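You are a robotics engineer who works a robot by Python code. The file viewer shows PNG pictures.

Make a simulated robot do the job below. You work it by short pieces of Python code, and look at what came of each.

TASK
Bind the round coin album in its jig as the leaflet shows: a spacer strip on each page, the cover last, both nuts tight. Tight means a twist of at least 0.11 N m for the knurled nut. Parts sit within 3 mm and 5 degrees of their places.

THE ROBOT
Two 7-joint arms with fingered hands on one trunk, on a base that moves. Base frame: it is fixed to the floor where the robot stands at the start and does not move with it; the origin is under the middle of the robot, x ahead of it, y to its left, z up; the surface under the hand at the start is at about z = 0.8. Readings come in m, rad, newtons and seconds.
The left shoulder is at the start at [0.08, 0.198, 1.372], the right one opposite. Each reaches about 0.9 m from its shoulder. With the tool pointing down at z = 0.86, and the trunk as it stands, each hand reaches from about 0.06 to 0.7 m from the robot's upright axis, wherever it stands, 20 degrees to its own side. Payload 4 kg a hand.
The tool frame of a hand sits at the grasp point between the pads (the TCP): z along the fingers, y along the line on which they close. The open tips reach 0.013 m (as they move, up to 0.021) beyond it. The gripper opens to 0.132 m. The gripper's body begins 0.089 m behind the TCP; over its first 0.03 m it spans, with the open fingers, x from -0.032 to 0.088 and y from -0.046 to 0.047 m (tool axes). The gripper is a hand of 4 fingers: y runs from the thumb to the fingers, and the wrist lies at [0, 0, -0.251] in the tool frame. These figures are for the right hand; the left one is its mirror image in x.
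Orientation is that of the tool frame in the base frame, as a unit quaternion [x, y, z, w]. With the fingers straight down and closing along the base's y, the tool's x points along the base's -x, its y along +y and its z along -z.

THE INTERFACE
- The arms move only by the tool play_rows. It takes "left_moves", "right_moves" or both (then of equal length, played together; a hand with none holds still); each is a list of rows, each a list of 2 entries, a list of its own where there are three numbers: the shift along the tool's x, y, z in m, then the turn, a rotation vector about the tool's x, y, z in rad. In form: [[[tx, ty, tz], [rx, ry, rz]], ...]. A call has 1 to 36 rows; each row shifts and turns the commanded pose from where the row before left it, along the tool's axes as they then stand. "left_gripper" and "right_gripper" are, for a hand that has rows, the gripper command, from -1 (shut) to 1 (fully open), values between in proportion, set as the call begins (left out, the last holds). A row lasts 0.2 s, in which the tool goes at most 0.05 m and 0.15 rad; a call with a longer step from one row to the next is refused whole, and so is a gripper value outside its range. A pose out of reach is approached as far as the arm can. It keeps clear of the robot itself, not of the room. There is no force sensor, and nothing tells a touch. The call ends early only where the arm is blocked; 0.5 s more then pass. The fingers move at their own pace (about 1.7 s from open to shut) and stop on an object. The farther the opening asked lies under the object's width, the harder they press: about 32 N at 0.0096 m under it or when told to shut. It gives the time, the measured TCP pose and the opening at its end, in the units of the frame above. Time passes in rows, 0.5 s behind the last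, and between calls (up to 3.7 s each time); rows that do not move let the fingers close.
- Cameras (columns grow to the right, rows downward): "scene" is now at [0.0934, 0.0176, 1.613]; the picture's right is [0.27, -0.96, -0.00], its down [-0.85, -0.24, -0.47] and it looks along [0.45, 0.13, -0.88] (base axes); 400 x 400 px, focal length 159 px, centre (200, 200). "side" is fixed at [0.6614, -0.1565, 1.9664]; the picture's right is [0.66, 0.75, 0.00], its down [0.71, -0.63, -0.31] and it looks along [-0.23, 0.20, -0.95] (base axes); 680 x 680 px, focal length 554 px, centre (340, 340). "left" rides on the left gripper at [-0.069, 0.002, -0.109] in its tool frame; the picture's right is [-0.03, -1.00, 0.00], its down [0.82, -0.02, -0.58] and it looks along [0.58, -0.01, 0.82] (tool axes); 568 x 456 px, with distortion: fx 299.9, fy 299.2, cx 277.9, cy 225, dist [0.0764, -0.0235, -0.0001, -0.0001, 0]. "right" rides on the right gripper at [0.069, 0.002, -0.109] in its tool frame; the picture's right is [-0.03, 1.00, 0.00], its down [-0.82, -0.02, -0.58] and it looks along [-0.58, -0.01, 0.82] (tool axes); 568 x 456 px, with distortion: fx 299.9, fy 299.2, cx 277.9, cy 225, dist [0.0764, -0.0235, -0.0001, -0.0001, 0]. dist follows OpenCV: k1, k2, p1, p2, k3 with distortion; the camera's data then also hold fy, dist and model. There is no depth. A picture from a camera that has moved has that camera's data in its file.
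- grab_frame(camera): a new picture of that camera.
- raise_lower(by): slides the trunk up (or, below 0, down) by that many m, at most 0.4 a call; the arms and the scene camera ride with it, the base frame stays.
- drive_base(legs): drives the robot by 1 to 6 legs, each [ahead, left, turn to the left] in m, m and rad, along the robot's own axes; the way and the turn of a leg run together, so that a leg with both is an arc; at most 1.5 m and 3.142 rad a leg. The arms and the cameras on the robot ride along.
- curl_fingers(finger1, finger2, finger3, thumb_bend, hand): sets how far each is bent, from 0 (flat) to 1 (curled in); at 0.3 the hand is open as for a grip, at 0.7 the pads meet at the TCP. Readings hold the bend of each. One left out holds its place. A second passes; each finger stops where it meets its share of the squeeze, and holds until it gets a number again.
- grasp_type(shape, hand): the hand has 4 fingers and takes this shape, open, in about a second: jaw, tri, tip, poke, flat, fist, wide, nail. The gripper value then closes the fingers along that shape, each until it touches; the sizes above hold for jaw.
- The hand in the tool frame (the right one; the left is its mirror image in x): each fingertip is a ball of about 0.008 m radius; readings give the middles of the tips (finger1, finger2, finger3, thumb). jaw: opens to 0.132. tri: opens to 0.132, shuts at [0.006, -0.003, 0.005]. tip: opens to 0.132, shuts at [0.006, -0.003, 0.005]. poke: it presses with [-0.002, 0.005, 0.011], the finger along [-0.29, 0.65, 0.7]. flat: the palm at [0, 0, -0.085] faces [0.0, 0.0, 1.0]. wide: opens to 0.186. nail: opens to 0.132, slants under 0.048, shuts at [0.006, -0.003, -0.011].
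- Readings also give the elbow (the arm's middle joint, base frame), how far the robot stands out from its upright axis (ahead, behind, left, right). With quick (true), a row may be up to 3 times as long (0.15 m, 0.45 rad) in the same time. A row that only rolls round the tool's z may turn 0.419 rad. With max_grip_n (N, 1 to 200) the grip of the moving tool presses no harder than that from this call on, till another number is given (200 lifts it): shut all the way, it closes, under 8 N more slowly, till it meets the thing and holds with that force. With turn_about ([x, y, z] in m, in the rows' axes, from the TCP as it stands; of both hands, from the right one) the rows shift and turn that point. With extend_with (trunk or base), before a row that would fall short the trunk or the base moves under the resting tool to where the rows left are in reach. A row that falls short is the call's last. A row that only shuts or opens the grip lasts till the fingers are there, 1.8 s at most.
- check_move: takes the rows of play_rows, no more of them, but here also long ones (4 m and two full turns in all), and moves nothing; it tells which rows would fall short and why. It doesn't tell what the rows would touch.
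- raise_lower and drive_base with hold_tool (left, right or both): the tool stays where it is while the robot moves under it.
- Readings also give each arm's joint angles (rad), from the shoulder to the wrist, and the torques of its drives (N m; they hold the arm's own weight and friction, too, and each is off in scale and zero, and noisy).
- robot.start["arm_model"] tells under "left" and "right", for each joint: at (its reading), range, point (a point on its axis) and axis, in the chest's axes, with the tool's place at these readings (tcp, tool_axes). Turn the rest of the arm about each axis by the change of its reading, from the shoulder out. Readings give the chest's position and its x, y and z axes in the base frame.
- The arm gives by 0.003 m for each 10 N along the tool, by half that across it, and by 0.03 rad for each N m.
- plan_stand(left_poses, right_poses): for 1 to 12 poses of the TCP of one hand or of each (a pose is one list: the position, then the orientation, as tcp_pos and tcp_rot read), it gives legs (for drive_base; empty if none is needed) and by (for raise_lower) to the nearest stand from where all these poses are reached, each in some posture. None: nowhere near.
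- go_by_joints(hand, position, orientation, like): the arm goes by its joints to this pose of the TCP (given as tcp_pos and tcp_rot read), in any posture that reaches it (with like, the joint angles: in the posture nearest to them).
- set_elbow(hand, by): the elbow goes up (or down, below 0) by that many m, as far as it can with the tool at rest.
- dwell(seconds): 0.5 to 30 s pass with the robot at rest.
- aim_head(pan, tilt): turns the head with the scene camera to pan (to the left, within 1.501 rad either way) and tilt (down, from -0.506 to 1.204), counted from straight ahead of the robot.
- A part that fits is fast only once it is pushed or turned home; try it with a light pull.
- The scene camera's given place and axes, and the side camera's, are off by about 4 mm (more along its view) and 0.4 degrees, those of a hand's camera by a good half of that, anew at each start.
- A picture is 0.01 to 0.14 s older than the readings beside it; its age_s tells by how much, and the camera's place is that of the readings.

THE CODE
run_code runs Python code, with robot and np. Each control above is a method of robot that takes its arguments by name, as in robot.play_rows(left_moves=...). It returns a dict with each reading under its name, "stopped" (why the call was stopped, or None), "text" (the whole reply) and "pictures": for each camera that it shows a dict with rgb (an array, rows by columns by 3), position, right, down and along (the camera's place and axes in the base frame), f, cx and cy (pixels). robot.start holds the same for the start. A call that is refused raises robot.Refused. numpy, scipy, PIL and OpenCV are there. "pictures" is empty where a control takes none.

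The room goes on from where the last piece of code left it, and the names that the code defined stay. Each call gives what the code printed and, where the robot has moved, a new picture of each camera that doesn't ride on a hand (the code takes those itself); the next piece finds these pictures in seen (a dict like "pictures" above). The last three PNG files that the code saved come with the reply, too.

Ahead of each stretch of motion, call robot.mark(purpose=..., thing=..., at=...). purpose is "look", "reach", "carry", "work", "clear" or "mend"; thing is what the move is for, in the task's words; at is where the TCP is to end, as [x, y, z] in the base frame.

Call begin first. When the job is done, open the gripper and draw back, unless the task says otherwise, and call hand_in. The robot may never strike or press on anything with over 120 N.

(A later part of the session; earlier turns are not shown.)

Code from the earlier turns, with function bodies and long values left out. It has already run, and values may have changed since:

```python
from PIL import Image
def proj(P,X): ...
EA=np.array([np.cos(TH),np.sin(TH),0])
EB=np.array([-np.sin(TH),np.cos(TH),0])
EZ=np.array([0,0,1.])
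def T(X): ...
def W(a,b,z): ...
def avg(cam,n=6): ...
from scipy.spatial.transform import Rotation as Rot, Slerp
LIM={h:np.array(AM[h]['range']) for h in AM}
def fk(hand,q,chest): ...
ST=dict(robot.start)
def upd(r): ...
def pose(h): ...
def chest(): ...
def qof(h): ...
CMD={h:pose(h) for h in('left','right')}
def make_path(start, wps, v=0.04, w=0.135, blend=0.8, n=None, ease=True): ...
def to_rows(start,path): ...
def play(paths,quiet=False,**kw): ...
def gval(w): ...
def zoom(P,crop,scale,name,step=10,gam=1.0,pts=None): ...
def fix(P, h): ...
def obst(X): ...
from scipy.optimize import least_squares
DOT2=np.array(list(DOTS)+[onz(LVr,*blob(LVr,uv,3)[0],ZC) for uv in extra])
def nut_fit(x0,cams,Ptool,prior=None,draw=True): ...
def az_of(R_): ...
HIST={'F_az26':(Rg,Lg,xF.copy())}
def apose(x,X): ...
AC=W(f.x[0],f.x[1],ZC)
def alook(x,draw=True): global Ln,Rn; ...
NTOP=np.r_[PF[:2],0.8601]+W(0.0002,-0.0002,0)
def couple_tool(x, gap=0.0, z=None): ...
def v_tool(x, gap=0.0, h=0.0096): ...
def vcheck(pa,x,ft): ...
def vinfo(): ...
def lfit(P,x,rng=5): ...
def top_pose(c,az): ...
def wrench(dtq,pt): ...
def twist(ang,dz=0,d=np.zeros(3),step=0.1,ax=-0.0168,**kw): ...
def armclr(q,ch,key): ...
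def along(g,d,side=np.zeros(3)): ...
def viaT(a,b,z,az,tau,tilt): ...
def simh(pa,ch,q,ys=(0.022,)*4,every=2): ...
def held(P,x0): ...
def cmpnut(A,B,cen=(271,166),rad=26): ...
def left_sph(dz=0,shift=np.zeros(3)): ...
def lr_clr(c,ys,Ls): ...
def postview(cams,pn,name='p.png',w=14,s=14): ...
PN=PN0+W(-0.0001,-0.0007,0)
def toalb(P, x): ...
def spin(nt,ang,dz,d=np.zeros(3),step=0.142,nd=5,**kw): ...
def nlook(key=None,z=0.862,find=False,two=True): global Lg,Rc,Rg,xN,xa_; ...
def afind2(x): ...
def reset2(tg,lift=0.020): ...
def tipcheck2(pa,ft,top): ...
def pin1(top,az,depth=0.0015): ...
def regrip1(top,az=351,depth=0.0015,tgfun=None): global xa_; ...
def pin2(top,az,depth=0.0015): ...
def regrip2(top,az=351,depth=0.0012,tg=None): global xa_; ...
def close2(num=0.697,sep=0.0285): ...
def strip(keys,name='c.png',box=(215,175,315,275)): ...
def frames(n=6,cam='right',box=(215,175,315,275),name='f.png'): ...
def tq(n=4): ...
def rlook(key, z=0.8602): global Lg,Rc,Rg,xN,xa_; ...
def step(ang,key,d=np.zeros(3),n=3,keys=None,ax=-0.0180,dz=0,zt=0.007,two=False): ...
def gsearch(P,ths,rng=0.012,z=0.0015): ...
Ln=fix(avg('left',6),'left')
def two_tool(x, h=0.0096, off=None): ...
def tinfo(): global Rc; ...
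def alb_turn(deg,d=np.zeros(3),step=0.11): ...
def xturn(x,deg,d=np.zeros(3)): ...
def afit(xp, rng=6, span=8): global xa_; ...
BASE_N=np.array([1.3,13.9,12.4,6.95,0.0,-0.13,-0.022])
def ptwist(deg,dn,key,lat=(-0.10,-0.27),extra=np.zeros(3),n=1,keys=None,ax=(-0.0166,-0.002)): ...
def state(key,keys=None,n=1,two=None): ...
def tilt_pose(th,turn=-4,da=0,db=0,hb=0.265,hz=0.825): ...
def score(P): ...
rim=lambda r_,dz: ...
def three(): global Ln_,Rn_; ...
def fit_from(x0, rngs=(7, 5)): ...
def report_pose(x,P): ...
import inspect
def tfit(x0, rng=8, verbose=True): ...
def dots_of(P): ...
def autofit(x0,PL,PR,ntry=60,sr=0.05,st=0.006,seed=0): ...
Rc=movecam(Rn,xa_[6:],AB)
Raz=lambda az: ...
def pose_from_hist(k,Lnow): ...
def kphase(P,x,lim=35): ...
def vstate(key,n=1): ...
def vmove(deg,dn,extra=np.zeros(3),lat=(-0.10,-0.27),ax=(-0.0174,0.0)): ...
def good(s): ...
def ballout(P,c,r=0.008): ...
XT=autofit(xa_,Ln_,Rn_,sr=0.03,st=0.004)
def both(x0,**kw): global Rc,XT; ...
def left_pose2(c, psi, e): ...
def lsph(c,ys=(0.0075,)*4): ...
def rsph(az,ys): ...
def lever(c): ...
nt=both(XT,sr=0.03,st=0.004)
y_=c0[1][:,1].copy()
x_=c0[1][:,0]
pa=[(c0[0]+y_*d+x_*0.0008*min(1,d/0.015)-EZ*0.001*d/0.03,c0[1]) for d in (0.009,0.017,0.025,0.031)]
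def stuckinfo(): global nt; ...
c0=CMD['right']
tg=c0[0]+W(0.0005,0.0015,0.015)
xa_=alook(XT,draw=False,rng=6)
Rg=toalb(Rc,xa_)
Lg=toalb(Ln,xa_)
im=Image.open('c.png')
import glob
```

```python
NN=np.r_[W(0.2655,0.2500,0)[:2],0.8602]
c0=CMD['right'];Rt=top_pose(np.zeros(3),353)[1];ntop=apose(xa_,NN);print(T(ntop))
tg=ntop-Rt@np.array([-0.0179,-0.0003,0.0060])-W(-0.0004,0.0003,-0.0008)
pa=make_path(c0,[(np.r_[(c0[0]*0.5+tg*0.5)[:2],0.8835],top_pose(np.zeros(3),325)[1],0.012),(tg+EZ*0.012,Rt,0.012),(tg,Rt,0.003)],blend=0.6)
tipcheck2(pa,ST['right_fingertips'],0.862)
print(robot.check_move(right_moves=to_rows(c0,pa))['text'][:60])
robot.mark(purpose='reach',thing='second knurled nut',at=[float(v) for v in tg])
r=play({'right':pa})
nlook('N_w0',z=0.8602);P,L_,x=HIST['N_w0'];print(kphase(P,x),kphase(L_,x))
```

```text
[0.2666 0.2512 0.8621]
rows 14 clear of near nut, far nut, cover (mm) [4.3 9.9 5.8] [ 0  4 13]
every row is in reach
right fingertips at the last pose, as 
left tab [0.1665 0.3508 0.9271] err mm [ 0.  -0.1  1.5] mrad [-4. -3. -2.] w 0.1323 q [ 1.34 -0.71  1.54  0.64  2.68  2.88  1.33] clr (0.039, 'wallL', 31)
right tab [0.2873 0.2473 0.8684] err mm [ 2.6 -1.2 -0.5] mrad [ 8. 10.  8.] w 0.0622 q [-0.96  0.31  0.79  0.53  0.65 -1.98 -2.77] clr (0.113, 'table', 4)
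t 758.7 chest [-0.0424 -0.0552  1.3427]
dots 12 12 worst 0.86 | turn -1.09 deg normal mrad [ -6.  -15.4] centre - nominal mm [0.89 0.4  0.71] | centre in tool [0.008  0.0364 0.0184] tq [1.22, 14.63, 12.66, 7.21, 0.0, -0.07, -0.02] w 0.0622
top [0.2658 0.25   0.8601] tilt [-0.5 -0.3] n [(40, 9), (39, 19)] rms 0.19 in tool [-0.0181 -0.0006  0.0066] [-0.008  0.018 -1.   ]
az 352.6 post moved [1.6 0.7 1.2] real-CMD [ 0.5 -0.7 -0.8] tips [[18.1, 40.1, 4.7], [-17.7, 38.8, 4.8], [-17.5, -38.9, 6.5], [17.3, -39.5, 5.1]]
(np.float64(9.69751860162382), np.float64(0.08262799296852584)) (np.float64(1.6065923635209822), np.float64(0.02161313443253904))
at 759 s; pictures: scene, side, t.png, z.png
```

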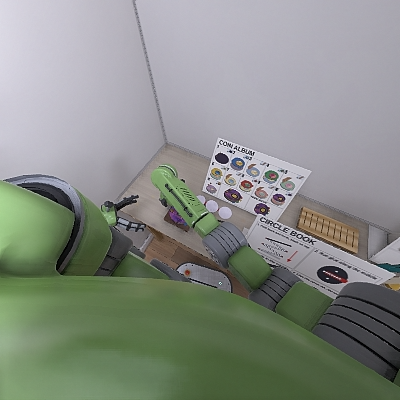

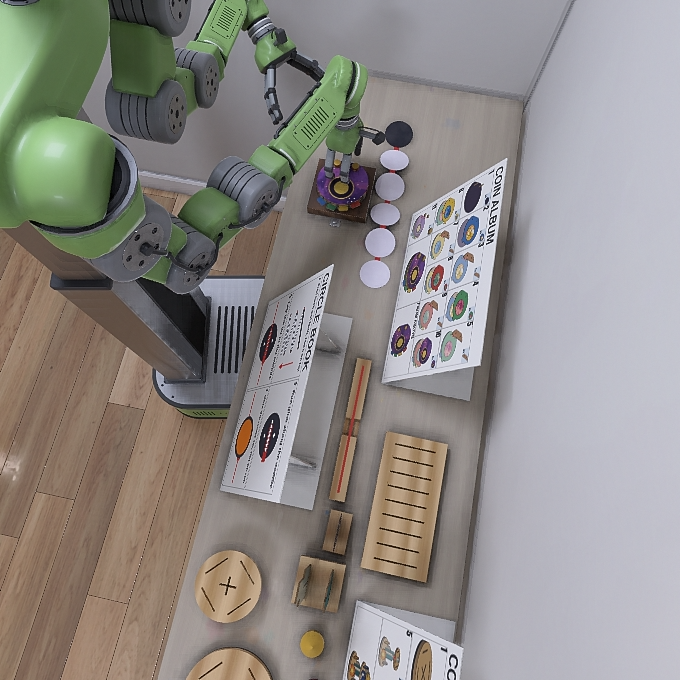

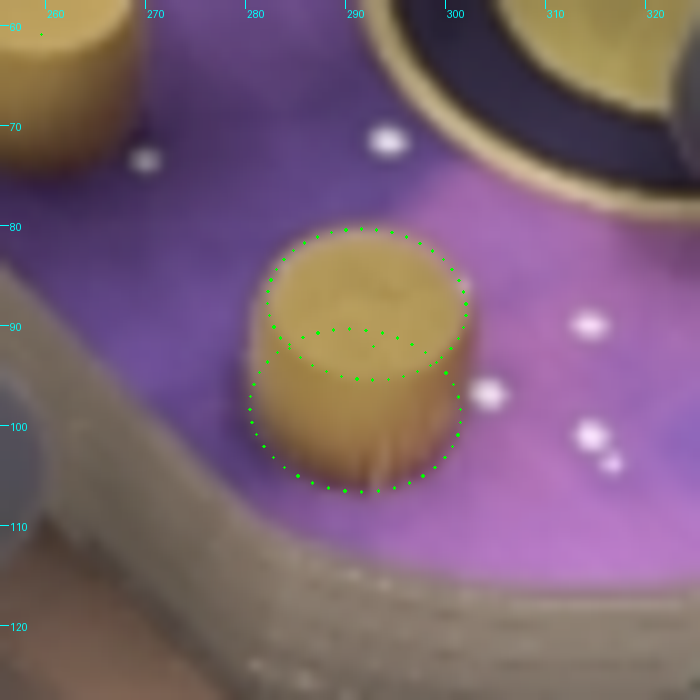

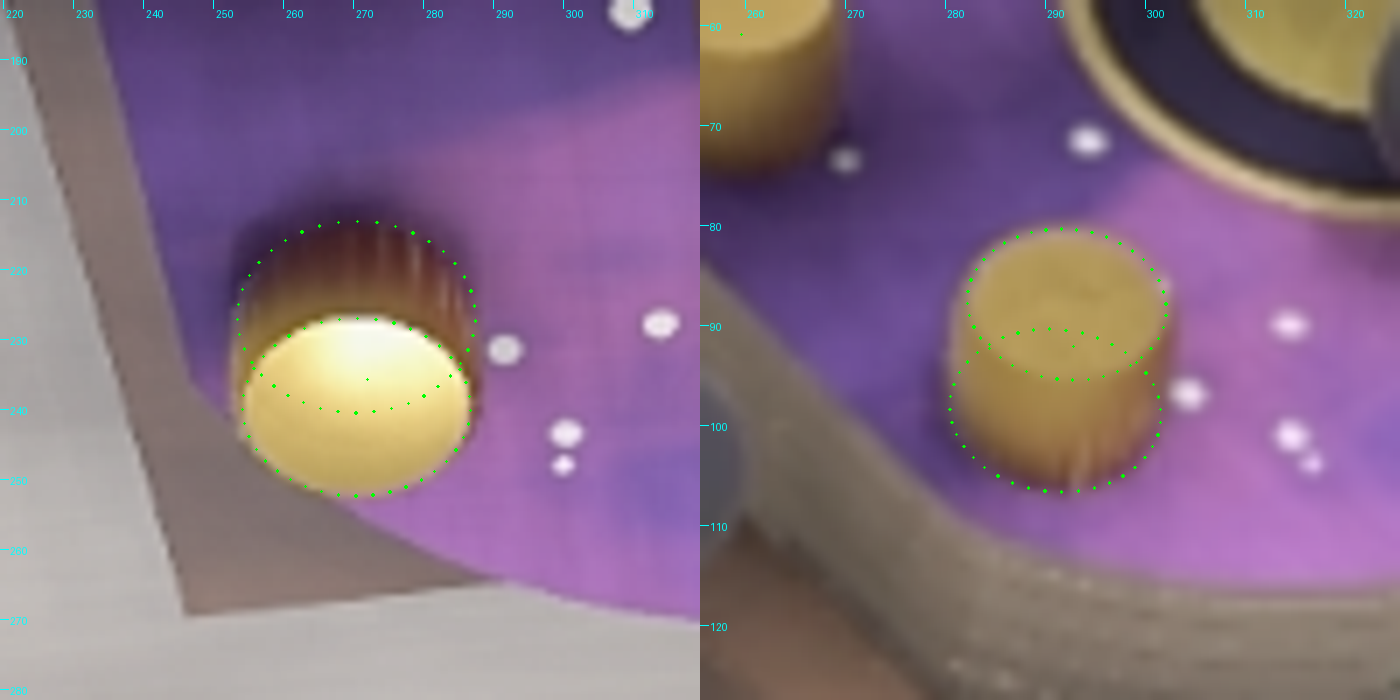

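```python
def rfit(x0,P):
    # album pose from the right camera alone
    D=dots_of(P);x=np.r_[x0[:6],np.zeros(6)];uv=proj(P,apose(x,DOT2));bs=(-1,None)
    for th in np.arange(-6,6.1,1.5):
        y=xturn(x,th);uv=proj(P,apose(y,DOT2));ok=(uv[:,0]>0)&(uv[:,0]<568)&(uv[:,1]>0)&(uv[:,1]<456)
        dl=(D[None]-uv[ok][:,None]).reshape(-1,2);dl=dl[np.abs(dl).max(1)<22]
        for d in dl:
            s=np.exp(-(np.linalg.norm(dl-d,axis=1)/3)**2).sum()
            if s>bs[0]: bs=(s,y,d)
    _,x,d=bs;sh=d;c0=apose(x0,AC)
    for tol in (5,3,1.5):
        uv=proj(P,apose(x,DOT2))+sh;sh=0;dd=np.linalg.norm(uv[:,None]-D[None],axis=2);o={i:D[dd[i].argmin()] for i in range(len(uv)) if dd[i].min()<tol}
        def fun(y):
            n=Rot.from_rotvec(y[:3]).apply(EZ)
            return np.r_[((proj(P,apose(y,DOT2[list(o)]))-np.array(list(o.values())))/0.35).ravel(),n[:2]/0.025,(apose(y,AC)-c0)/0.004]
        f=least_squares(fun,x[:6],x_scale=0.001,loss='soft_l1');x[:6]=f.x
    return x,len(o)
XR=xa_.copy();LOG=[]
def qstate(key,nf=2):
    global XR
    p,R_=pose('right');tqs=np.array(ST['right_joint torques']);P=fix(avg('right',nf),'right');XR,n=rfit(XR,P)
    nut=1000*(apose(XR,NN)-P['toolp'])@P['toolR'];Ra=Rot.from_rotvec(XR[:3]).as_matrix();turn=np.degrees(np.arctan2((Ra@EA)@EB,(Ra@EA)@EA));nr=1000*T(Ra@EZ)[:2]
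    w_=wrench(tqs-BASE_N,p+R_@(nut*1e-3+[0,0,0.002]));Pg=toalb(P,XR);x=np.r_[NN,0,0];HIST[key]=(Pg,Pg,x);ph,am=kphase(Pg,x);az=az_of(Pg['toolR'])
    print('==',key,'t',ST['time'],'dots',n,'az(album) %.1f'%az,'nut',np.round(nut,1),'turn %.1f'%turn,'normal',np.round(nr),'post',np.round(1000*T(apose(XR,NN)-NN),1),'J7',tqs[6],'knurl in hand %.1f (%.3f)'%((ph-az)%15,am),'tips',np.round(1000*np.array(ST['right_fingertips'])[1:3,1],1))
    s=dict(nut=nut,turn=turn,nr=nr,tw=-w_[3],F=w_[:3],az=az,ph=(ph-az)%15,am=am,n=n);LOG.append(s);return s
s=qstate('N_w0b')
c0=CMD['right'];robot.mark(purpose='reach',thing='second knurled nut',at=[float(v) for v in c0[0]-EZ*0.002])
play({'right':[(c0[0]-EZ*0.0019,c0[1])]},quiet=True)
r=upd(robot.curl_fingers(finger1=0.36,finger2=0.697,finger3=0.697,thumb_bend=0.39,hand='right'))
s=qstate('N_w1')
strip(['N_w0b','N_w1'],box=(235,200,305,270))
```

```text
hand presses with (a,b,z) N [0.1 0.3 0.6] twist cw -0.004 resid [-0.09  0.26 -0.12 -0.01 -0.01 -0.    0.  ]
== N_w0b t 758.7 dots 11 az(album) 353.6 nut [-18.5  -0.6   6.8] turn -1.0 normal [-17. -15.] post [5.  1.3 0.1] J7 -0.02 knurl in hand 1.0 (0.075) tips [ 38.8 -38.9]
hand presses with (a,b,z) N [-0.8  0.2 -0.8] twist cw -0.006 resid [ 0.39  0.52  0.07 -0.22  0.03  0.   -0.  ]
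== N_w1 t 760.4 dots 10 az(album) 353.9 nut [-18.6   0.    5. ] turn -1.2 normal [ -7. -23.] post [4.5 0.4 0.8] J7 -0.03 knurl in hand 0.6 (0.051) tips [ 13.4 -14.6]
at 760 s; pictures: scene, side, c.png
```

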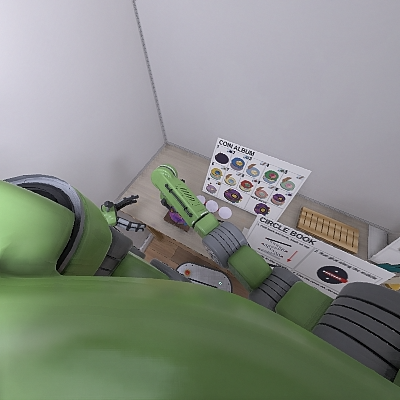

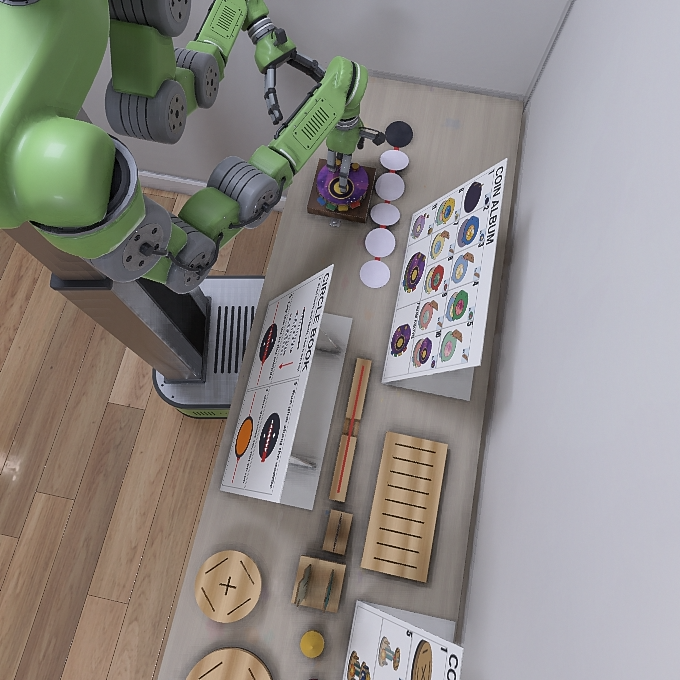

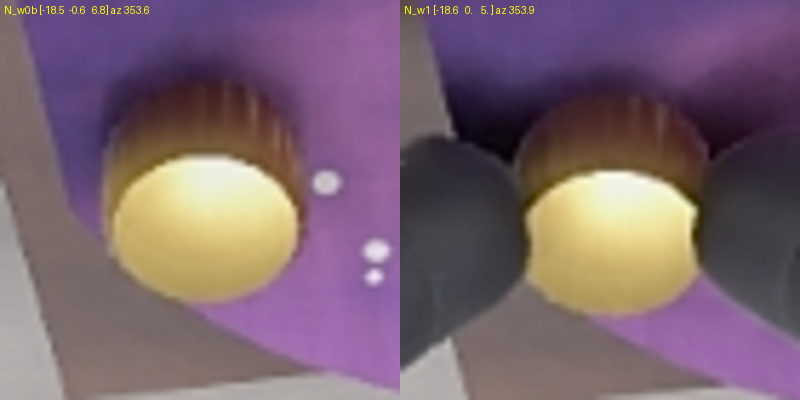

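```python
def wstep(deg,key,d=np.zeros(3),nut=None):
    nut=LOG[-1]['nut'] if nut is None else nut
    r=spin(np.array([np.clip(nut[0]+0.3,-19,-17),np.clip(nut[1],-1,1),5.0])*1e-3,deg,0,d,step=0.142,nd=3,quiet=True)
    assert not r['stopped']
    return qstate(key)
s=wstep(37.5,'N_w2',d=W(-0.0005,-0.0018,-0.0032))
xa_=alook(afind2(xa_),draw=False,rng=6)
strip(['N_w1','N_w2'],box=(235,200,305,270));zoom(Ln,(230,0,410,190),5,'l.png',step=20,gam=0.8)
```

```text
hand presses with (a,b,z) N [ 0.2  0.1 -2.5] twist cw -0.002 resid [-0.22  0.09 -0.07  0.02 -0.02 -0.    0.  ]
== N_w2 t 762.0 dots 3 az(album) 319.7 nut [-15.6  -6.    6.8] turn -4.4 normal [-10.   2.] post [ 8.8 -0.6 -3.9] J7 -0.02 knurl in hand 10.1 (0.010) tips [ 5.3 -6.2]
Traceback (most recent call last):
  File "code410", line 7, in <module>
    xa_=alook(afind2(xa_),draw=False,rng=6)
  File "code228", line 11, in album_fit
    f=least_squares(res,np.r_[x0[:6],np.zeros(6)],x_scale=0.001,loss='soft_l1');return f.x,np.abs(f.fun).max()
  File "code228", line 8, in res
    out=[(proj(PL,apose(x,DOT2[list(obsL)]))-np.array(list(obsL.values()))).ravel()/0.25]
          ~~~~~~~~~~~~~~~~~~~~~~~~~~~~~~~~~~^~~~~~~~~~~~~~~~~~~~~~~~~~~~~~
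ValueError: operands could not be broadcast together with shapes (0,2) (0,)
at 765 s; pictures: scene, side
```

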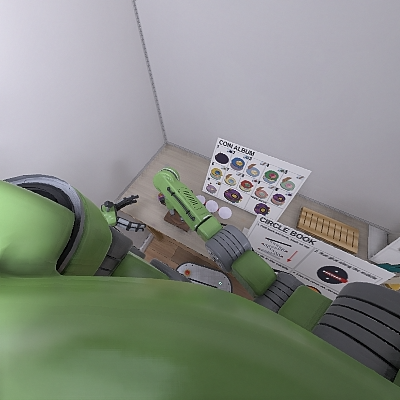

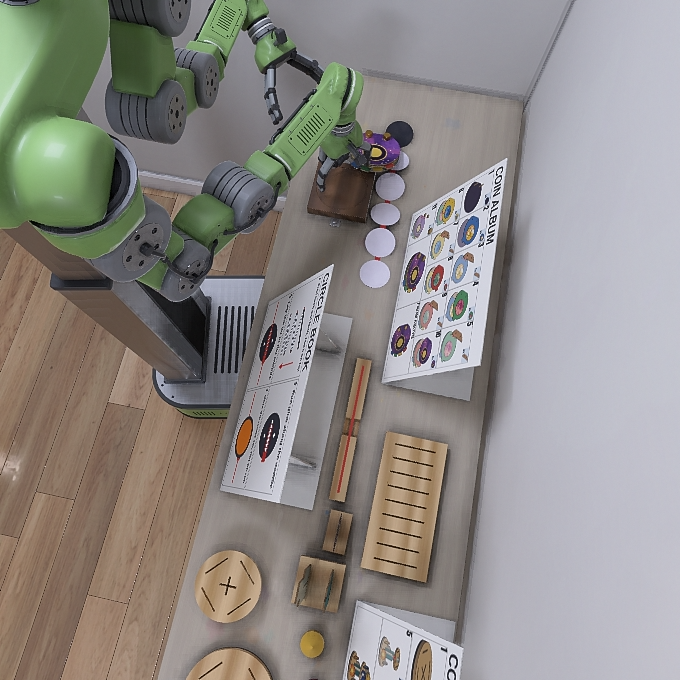

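```python
S=avg('side',4);Image.fromarray(S['rgb'][100:300,280:450]).resize((1020,1200),Image.BICUBIC).save('s.png')
Ln_=fix(avg('left',3),'left');Rn_=fix(avg('right',3),'right')
Image.fromarray(Ln_['rgb']).resize((1136,912),Image.BICUBIC).save('l.png')
Image.fromarray(np.hstack([HIST['N_w2'][0]['rgb'],Rn_['rgb']])).save('r.png')
print(ST['right_bend'],ST['right_fingertips'],ST['right_joint torques'])
```

```text
[0.36, 0.71, 0.71, 0.42] [[0.0175, 0.0635, 0.0044], [-0.0181, 0.0053, 0.0051], [-0.0183, -0.0062, 0.0055], [0.018, -0.0591, 0.006]] [1.13, 12.79, 11.19, 6.23, -0.07, -0.15, -0.02]
at 771 s; pictures: s.png, l.png, r.png
```

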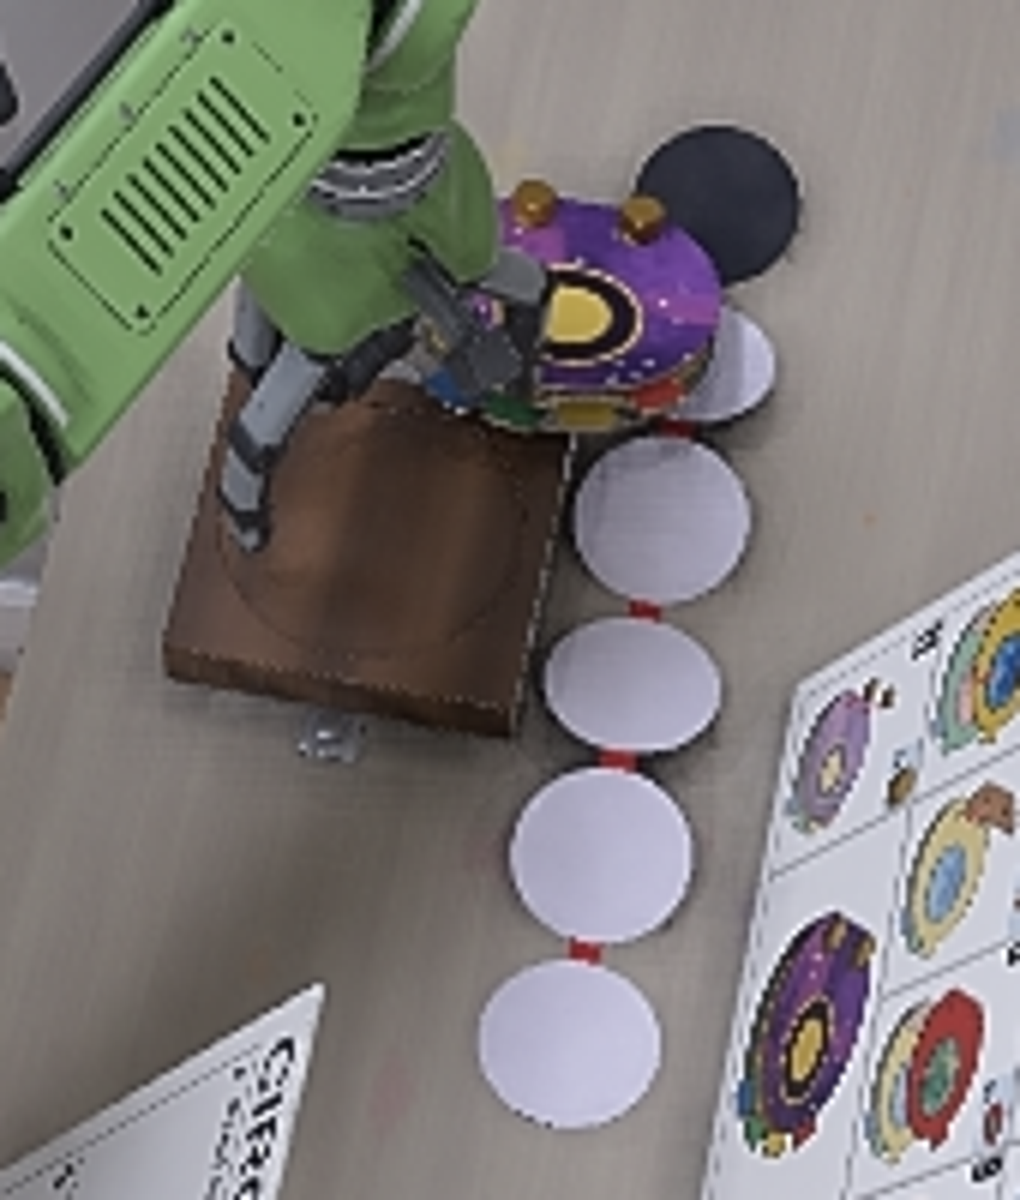

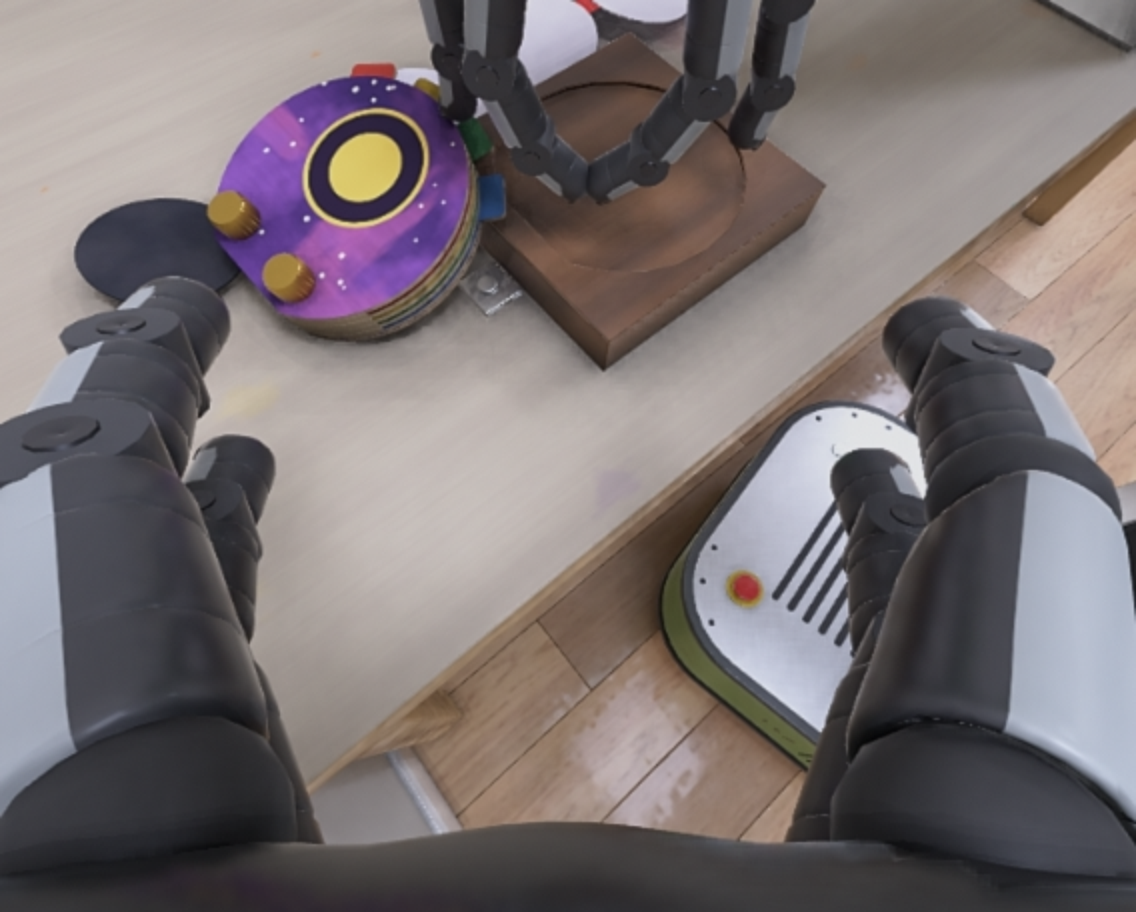

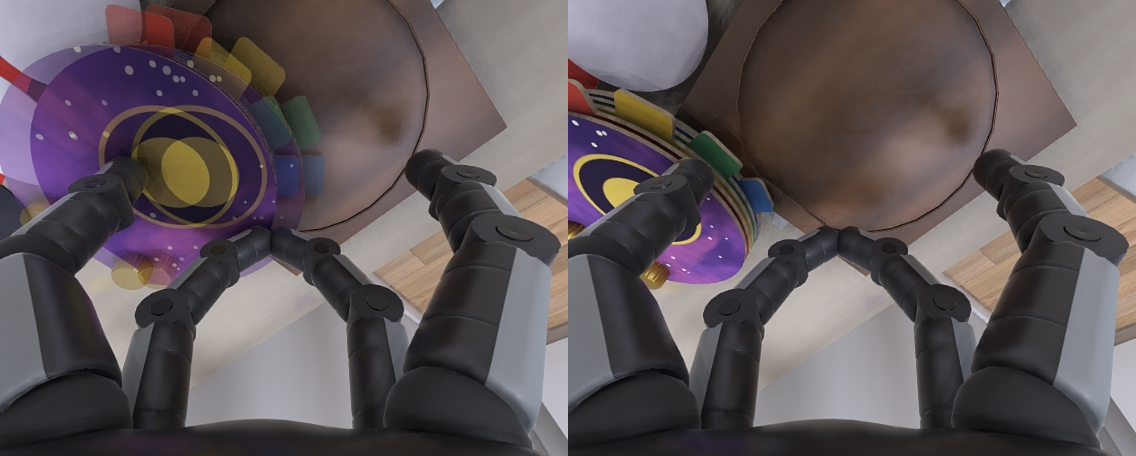

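```python
fr=[]
for i in range(8):
    g=robot.grab_frame(camera='left');fr.append(g['pictures']['left']);print(g['text'][:160].replace('\n',' | '))
A=[f['rgb'].astype(float) for f in fr]
d=np.abs(A[-1]-A[0]).mean(2);d2=np.abs(A[-1]-Ln_['rgb']).mean(2)
Image.fromarray(np.hstack([np.clip(d*5,0,255),np.clip(d2*5,0,255)]).astype(np.uint8)).save('b.png')
zoom(fr[-1],(80,10,290,190),5,'l.png',step=20,gam=0.8)
```

```text
taken
taken
taken
taken
taken
taken
taken
taken
at 776 s; pictures: b.png, l.png
```

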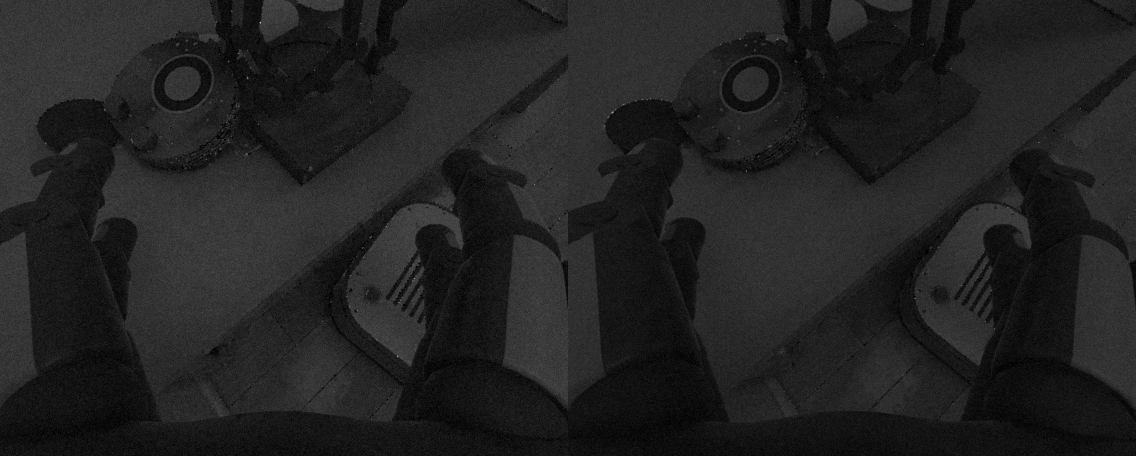

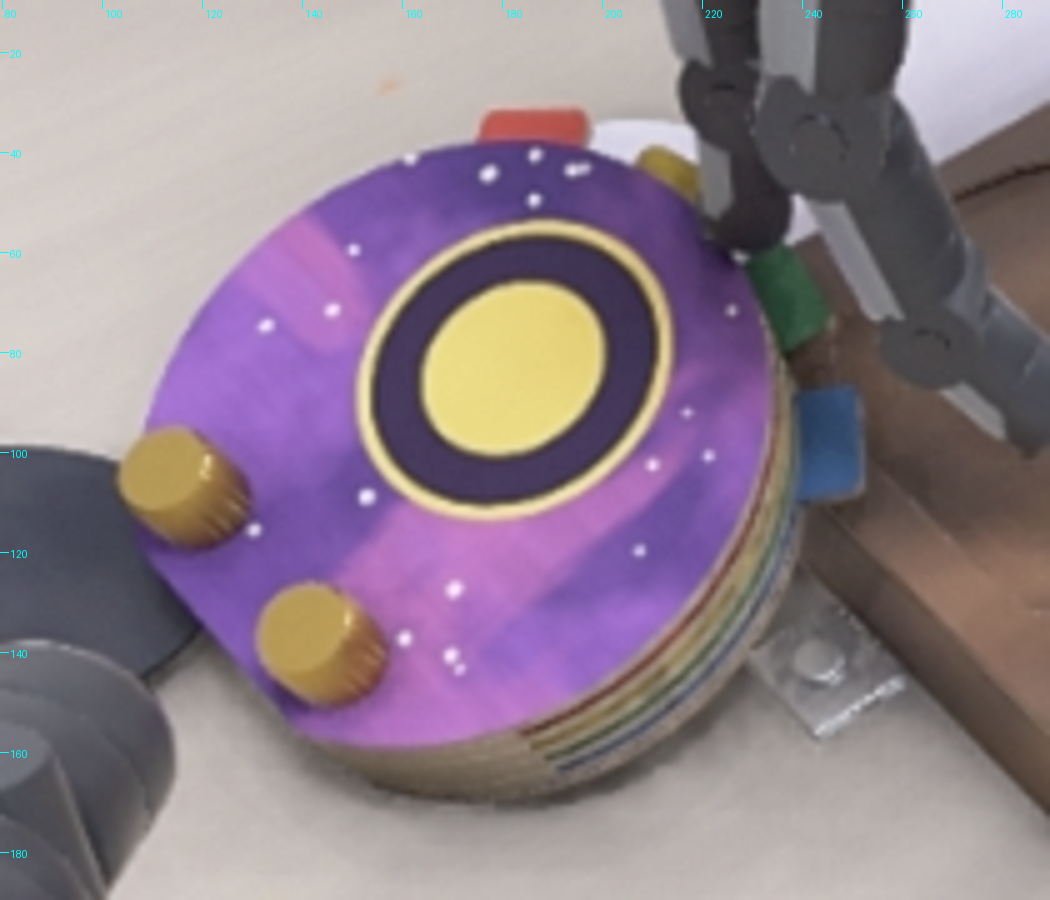

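```python
Ln_=fix(avg('left',4),'left');Rn_=fix(avg('right',4),'right')
obs=np.array([(140.9,135.5),(112.1,104.1),(182.1,83.1)]);pts=np.array([NN,NTOP,AC])
x0=np.r_[-EA*0.25,W(0.06,0.12,-0.012)]
f=least_squares(lambda y:np.r_[(proj(Ln_,apose(y,pts))-obs).ravel(),(y[:3]-x0[:3])/0.3],x0,x_scale=0.001)
XT=autofit(np.r_[f.x,np.zeros(6)],Ln_,Rn_,sr=0.05,st=0.003);report_pose(XT,Rn_)
a_=np.radians(np.arange(0,360,10));circ_=np.cos(a_)[:,None]*EA+np.sin(a_)[:,None]*EB
zoom(Ln_,(80,10,290,190),5,'l.png',step=20,gam=0.8,pts=proj(Ln_,apose(XT,np.vstack([DOT2,NN,NTOP,AC+0.06*circ_,AC-EZ*0.0228+0.06*circ_]))))
print('centre',T(apose(XT,AC)),'nuts',T(apose(XT,np.array([NN,NTOP]))))
Xb=T(apose(XT,AC-EZ*0.0228+0.06*circ_));print(np.round(Xb[::3],4))
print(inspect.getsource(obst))
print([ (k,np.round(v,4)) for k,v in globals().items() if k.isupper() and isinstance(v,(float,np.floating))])
```

```text
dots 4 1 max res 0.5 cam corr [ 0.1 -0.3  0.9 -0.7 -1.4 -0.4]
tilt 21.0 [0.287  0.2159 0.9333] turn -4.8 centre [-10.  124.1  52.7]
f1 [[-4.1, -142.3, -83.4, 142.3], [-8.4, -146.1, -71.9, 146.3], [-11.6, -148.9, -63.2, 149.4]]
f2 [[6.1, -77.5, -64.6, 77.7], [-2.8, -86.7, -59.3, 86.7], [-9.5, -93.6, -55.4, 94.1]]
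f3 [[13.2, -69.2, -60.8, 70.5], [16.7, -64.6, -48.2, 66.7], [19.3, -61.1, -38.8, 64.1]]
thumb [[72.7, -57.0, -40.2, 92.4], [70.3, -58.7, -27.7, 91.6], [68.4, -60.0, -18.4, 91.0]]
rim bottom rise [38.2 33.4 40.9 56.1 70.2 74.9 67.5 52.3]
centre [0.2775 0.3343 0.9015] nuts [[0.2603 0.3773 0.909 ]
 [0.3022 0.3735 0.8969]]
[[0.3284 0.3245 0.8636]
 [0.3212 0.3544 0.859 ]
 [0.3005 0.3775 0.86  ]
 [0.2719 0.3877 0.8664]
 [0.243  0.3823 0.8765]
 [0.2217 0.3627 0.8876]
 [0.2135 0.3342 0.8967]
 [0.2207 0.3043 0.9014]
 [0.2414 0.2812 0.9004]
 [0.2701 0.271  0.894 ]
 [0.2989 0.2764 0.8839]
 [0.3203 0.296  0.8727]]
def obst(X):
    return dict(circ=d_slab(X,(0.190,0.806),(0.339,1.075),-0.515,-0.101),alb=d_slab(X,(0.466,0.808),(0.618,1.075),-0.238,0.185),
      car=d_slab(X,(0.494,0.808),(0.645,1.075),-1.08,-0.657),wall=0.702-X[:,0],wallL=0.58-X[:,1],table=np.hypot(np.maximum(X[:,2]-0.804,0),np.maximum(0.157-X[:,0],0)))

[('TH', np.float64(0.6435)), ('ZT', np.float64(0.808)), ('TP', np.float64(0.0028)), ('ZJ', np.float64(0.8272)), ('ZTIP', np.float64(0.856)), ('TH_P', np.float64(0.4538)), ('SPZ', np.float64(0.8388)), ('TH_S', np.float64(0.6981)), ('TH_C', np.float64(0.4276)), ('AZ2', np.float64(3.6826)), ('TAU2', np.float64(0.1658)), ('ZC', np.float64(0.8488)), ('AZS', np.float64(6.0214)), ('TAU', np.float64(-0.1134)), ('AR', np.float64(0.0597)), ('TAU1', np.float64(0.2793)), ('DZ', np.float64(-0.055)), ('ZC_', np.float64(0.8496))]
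at 782 s; pictures: l.png
```

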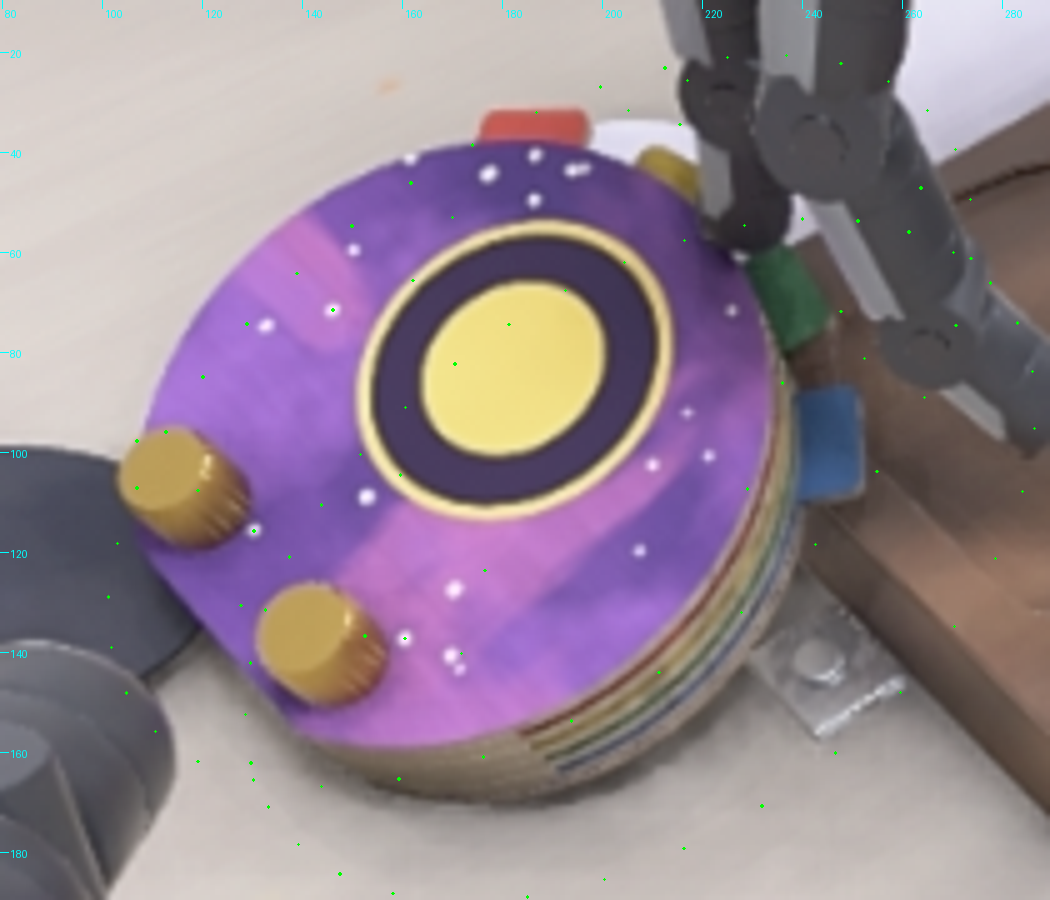

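```python
print(np.round(1000*T(DOT2-AC),1).tolist())
print(f.x,f.fun,T(apose(f.x,AC)))
D=dots_of(Ln_);print(np.round(D,1).tolist())
print(np.round(proj(Ln_,apose(f.x,DOT2)),1).tolist())
```

```text
[[36.7, -0.6, 0.0], [44.1, 10.2, 0.0], [0.7, 17.7, 0.0], [-25.9, 17.3, 0.0], [-35.5, 25.2, 0.0], [-26.7, 29.2, 0.0], [-21.4, 32.7, 0.0], [11.5, 36.3, 0.0], [28.1, 39.4, 0.0], [43.5, -10.7, 0.0], [35.9, -38.0, 0.0], [32.0, -46.2, 0.0], [24.3, -40.4, 0.0], [-22.0, -50.1, 0.0], [-30.6, -32.4, 0.0], [-34.0, -21.6, 0.0], [-40.1, -29.6, 0.0], [-44.8, -10.0, 0.0]]
[-0.4218 -0.0178  0.0549 -0.0759  0.0951  0.0515] [ 0.0235  0.0178 -0.0139 -0.0446 -0.0122  0.0246 -0.7392  0.4408  0.1829] [0.2835 0.3316 0.8986]
[[172.8, 36.3], [199.7, 37.8], [204.9, 39.8], [161.2, 40.3], [186.5, 40.6], [151.9, 42.7], [177.3, 44.3], [194.5, 43.5], [143.9, 46.7], [186.4, 49.4], [133.8, 53.7], [174.1, 58.0], [150.2, 59.5], [227.7, 60.9], [167.0, 62.1], [123.9, 62.9], [119.8, 67.9], [159.0, 69.9], [146.0, 71.5], [225.9, 71.6], [115.6, 73.9], [232.3, 74.3], [132.7, 74.7], [155.8, 74.9], [233.1, 77.1], [153.9, 79.0], [212.6, 79.0], [234.3, 81.3], [110.8, 83.0], [152.8, 83.1], [212.0, 84.1], [236.0, 86.1], [210.9, 88.0], [152.2, 89.0], [107.7, 91.0], [217.1, 92.2], [208.0, 94.1], [153.0, 95.1], [233.6, 96.2], [206.0, 97.0], [155.0, 100.0], [221.3, 100.7], [236.1, 100.9], [210.3, 102.7], [199.1, 104.1], [158.8, 105.1], [195.0, 107.0], [152.8, 108.9], [207.6, 108.9], [165.9, 110.0], [185.0, 111.2], [172.9, 111.9], [180.0, 112.0], [228.0, 112.9], [199.3, 114.8], [130.4, 115.6], [207.4, 119.7], [223.4, 121.7], [115.5, 125.8], [170.4, 127.4], [218.2, 129.1], [120.4, 131.6], [212.9, 134.8], [160.5, 137.3], [86.8, 138.5], [92.1, 139.4], [208.9, 138.8], [170.0, 141.0], [201.2, 144.7], [192.9, 149.5], [188.1, 151.7],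 [151.3, 157.1], [155.8, 156.9]]
[[156.7, 62.4], [141.9, 70.5], [163.2, 103.8], [184.0, 121.5], [183.1, 138.8], [171.4, 137.0], [163.5, 137.4], [136.8, 118.5], [123.7, 111.3], [161.9, 48.0], [193.1, 20.6], [204.0, 12.7], [204.2, 22.7], [255.8, 31.6], [244.2, 60.0], [235.2, 76.4], [250.6, 69.5], [232.3, 99.2]]
at 782 s; pictures: none, as the robot has not moved
```

```python
oL={0:(146.0,71.5),1:(132.7,74.7),2:(152.8,108.9),3:(170.4,127.4),4:(170.0,141.0),5:(160.5,137.3),7:(130.4,115.6),9:(150.2,59.5),10:(177.3,44.3),11:(186.5,40.6),12:(186.4,49.4),13:(225.9,71.6),14:(217.1,92.2),15:(210.3,102.7),16:(221.3,100.7),17:(207.4,119.7)}
f=least_squares(lambda y:((proj(Ln_,apose(y,DOT2[list(oL)]))-np.array(list(oL.values())))/0.25).ravel(),x0,x_scale=0.001,loss='soft_l1');print(np.abs(f.fun).max())
XT=np.r_[f.x,np.zeros(6)];report_pose(XT,Rn_)
mod=np.vstack([DOT2,NN,NTOP,AC+0.06*circ_,AC-EZ*0.0228+0.06*circ_])
zoom(Ln_,(80,10,290,190),5,'l.png',step=20,gam=0.8,pts=proj(Ln_,apose(XT,mod)))
zoom(Rn_,(0,50,260,300),4,'r.png',step=20,gam=0.8,pts=proj(Rn_,apose(XT,mod)))
print('centre',T(apose(XT,AC)),'nuts',T(apose(XT,np.array([NN,NTOP]))))
Xb=T(apose(XT,AC-EZ*0.0228+0.06*circ_));print(np.round(Xb[::3],4))
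```

```text
1.7312016476201393
tilt 15.1 [0.0047 0.2603 0.9655] turn 1.2 centre [ 56.4 115.6  -9.6]
f1 [[-98.4, -144.5, -20.7, 174.8], [-99.4, -148.6, -8.5, 178.8], [-100.2, -151.8, 0.6, 181.9]]
f2 [[-80.8, -80.8, -3.5, 114.3], [-88.2, -90.0, 3.8, 126.0], [-93.8, -96.9, 9.2, 134.8]]
f3 [[-72.6, -73.0, -1.6, 102.9], [-65.5, -69.0, 9.6, 95.1], [-60.3, -65.9, 18.0, 89.3]]
thumb [[-9.2, -63.3, 1.7, 64.0], [-8.1, -65.5, 14.2, 66.0], [-7.3, -67.1, 23.7, 67.5]]
rim bottom rise [ -9.5 -20.  -23.9 -19.1  -8.2   2.2   6.2   1.4]
centre [0.3439 0.3258 0.8392] nuts [[0.321  0.3668 0.84  ]
 [0.3648 0.3675 0.8395]]
[[0.4038 0.3211 0.8165]
 [0.3951 0.3499 0.8088]
 [0.3726 0.3707 0.8033]
 [0.3424 0.3778 0.8015]
 [0.3126 0.3694 0.8039]
 [0.2912 0.3477 0.8099]
 [0.2839 0.3186 0.8178]
 [0.2926 0.2898 0.8255]
 [0.315  0.2691 0.831 ]
 [0.3452 0.262  0.8328]
 [0.375  0.2703 0.8303]
 [0.3965 0.292  0.8244]]
at 782 s; pictures: l.png, r.png
```

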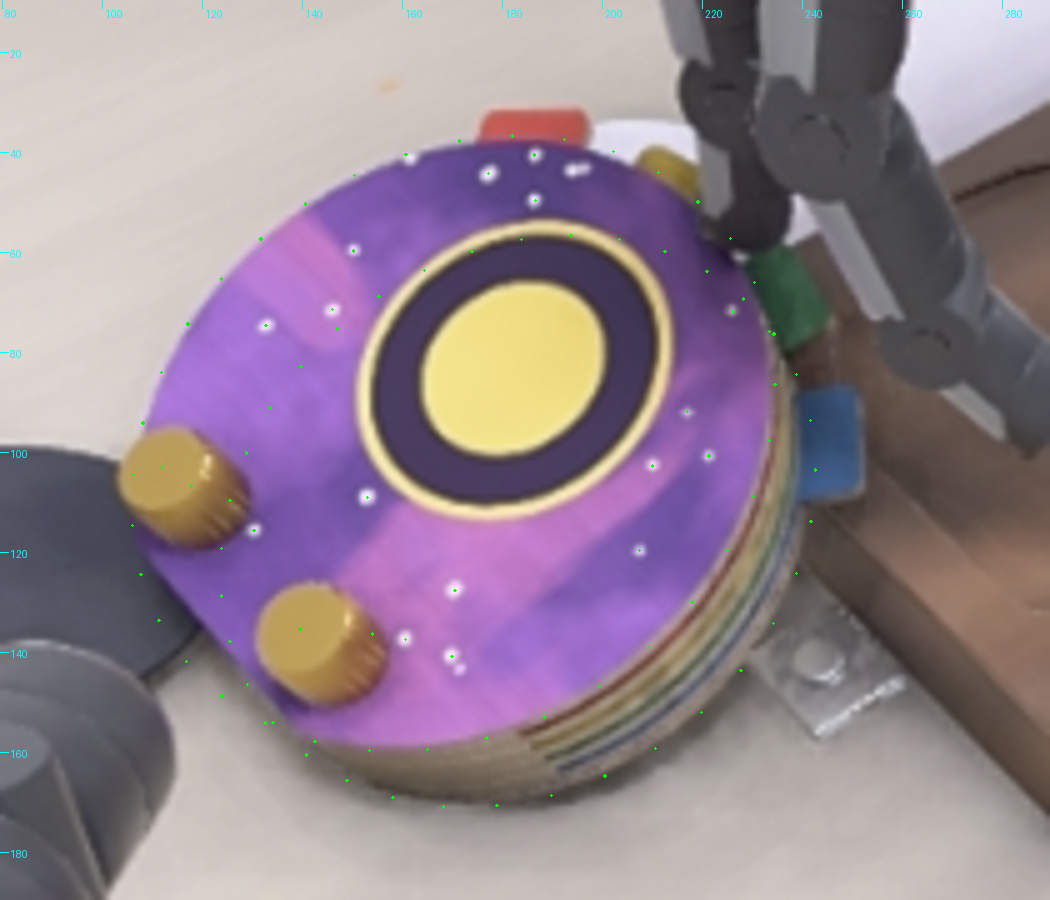

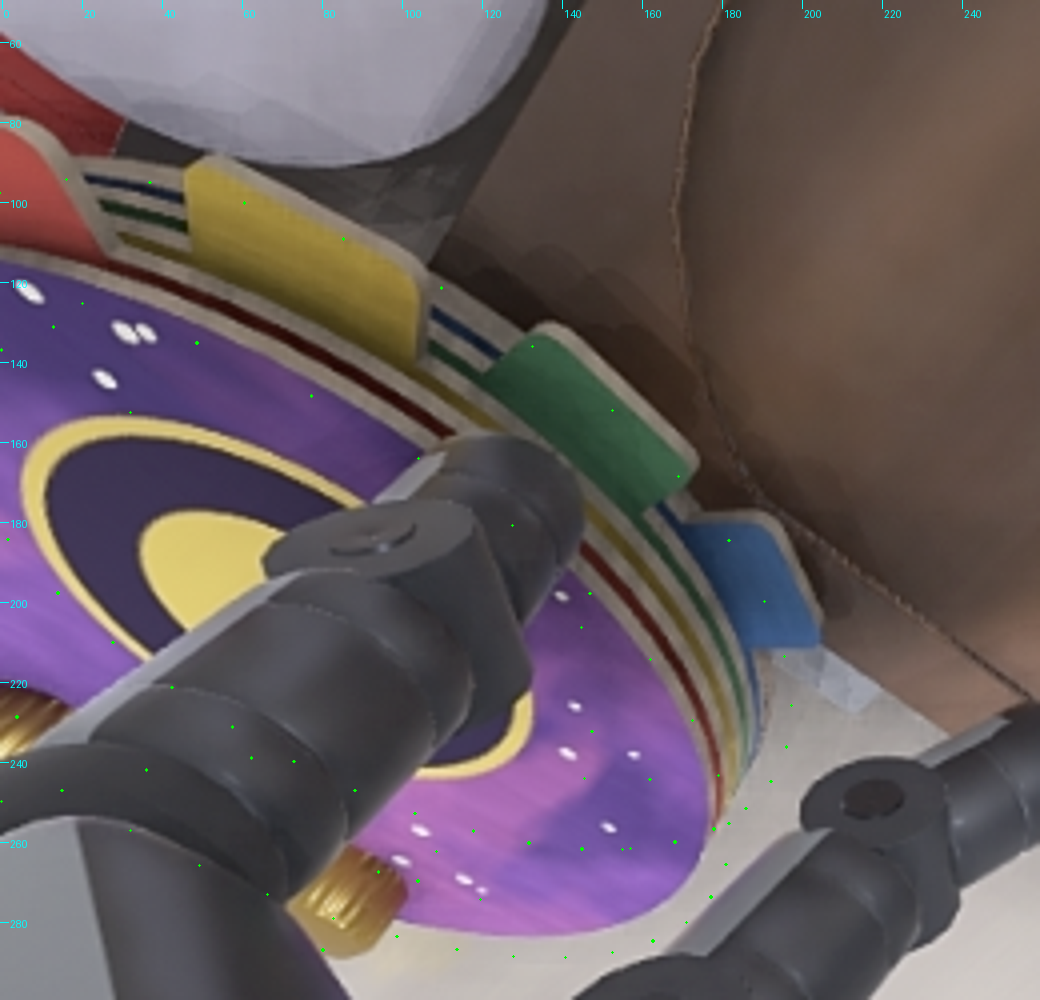

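```python
ch=chest();print('chest',T(ch[0]),'axes',np.round(T(ch[1].T),3),ST['robot x, y, heading'],ST['trunk travel left (down, up)'],ST['stands out'])
for h in('left','right'):
    p,R_,pts,axs=fk(h,qof(h),ch);print(h,np.round(qof(h),2));print(np.round(T(pts),3));print(np.round(T(axs),2));print(LIM[h].T)
```

```text
chest [-0.0432 -0.0579  1.3425] axes [[ 0.979  0.205 -0.001]
 [-0.205  0.979 -0.001]
 [ 0.     0.001  1.   ]] [-0.0002, -0.0726, 0.849] [-0.752, 0.088] [0.455, 0.275, 0.583, 0.291]
left [ 1.34 -0.71  1.54  0.64  2.68  2.88  1.33]
[[-0.006  0.152  1.442]
 [-0.006  0.152  1.342]
 [-0.009  0.042  1.215]
 [-0.005  0.189  1.128]
 [-0.003  0.282  1.081]
 [ 0.001  0.489  1.058]
 [ 0.047  0.45   1.021]]
[[-0.    0.    1.  ]
 [ 1.   -0.02  0.  ]
 [ 1.   -0.02  0.  ]
 [ 1.   -0.02  0.  ]
 [-0.02 -0.99  0.11]
 [-0.79 -0.44  0.44]
 [-0.65  0.55  0.52]]
[[-1.8675 -1.1519 -0.4538  0.0349 -2.8623 -2.8623 -3.002 ]
 [ 1.8675  2.1642  1.6581  2.5656  2.8623  2.8623  3.002 ]]
right [-0.96  0.22  0.91  0.48  0.64 -1.95 -2.13]
[[ 0.075 -0.235  1.443]
 [ 0.075 -0.235  1.343]
 [ 0.089 -0.202  1.179]
 [ 0.156 -0.049  1.139]
 [ 0.195  0.042  1.107]
 [ 0.278  0.232  1.115]
 [ 0.278  0.233  1.045]]
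[[ 0.   -0.   -1.  ]
 [ 0.92 -0.4   0.  ]
 [ 0.92 -0.4   0.  ]
 [ 0.92 -0.4   0.  ]
 [ 0.4   0.92  0.04]
 [ 0.85  0.2  -0.49]
 [ 0.01  0.01 -1.  ]]
[[-1.8675 -1.1519 -0.4538  0.0349 -2.8623 -2.8623 -3.002 ]
 [ 1.8675  2.1642  1.6581  2.5656  2.8623  2.8623  3.002 ]]
at 782 s; pictures: none, as the robot has not moved
```

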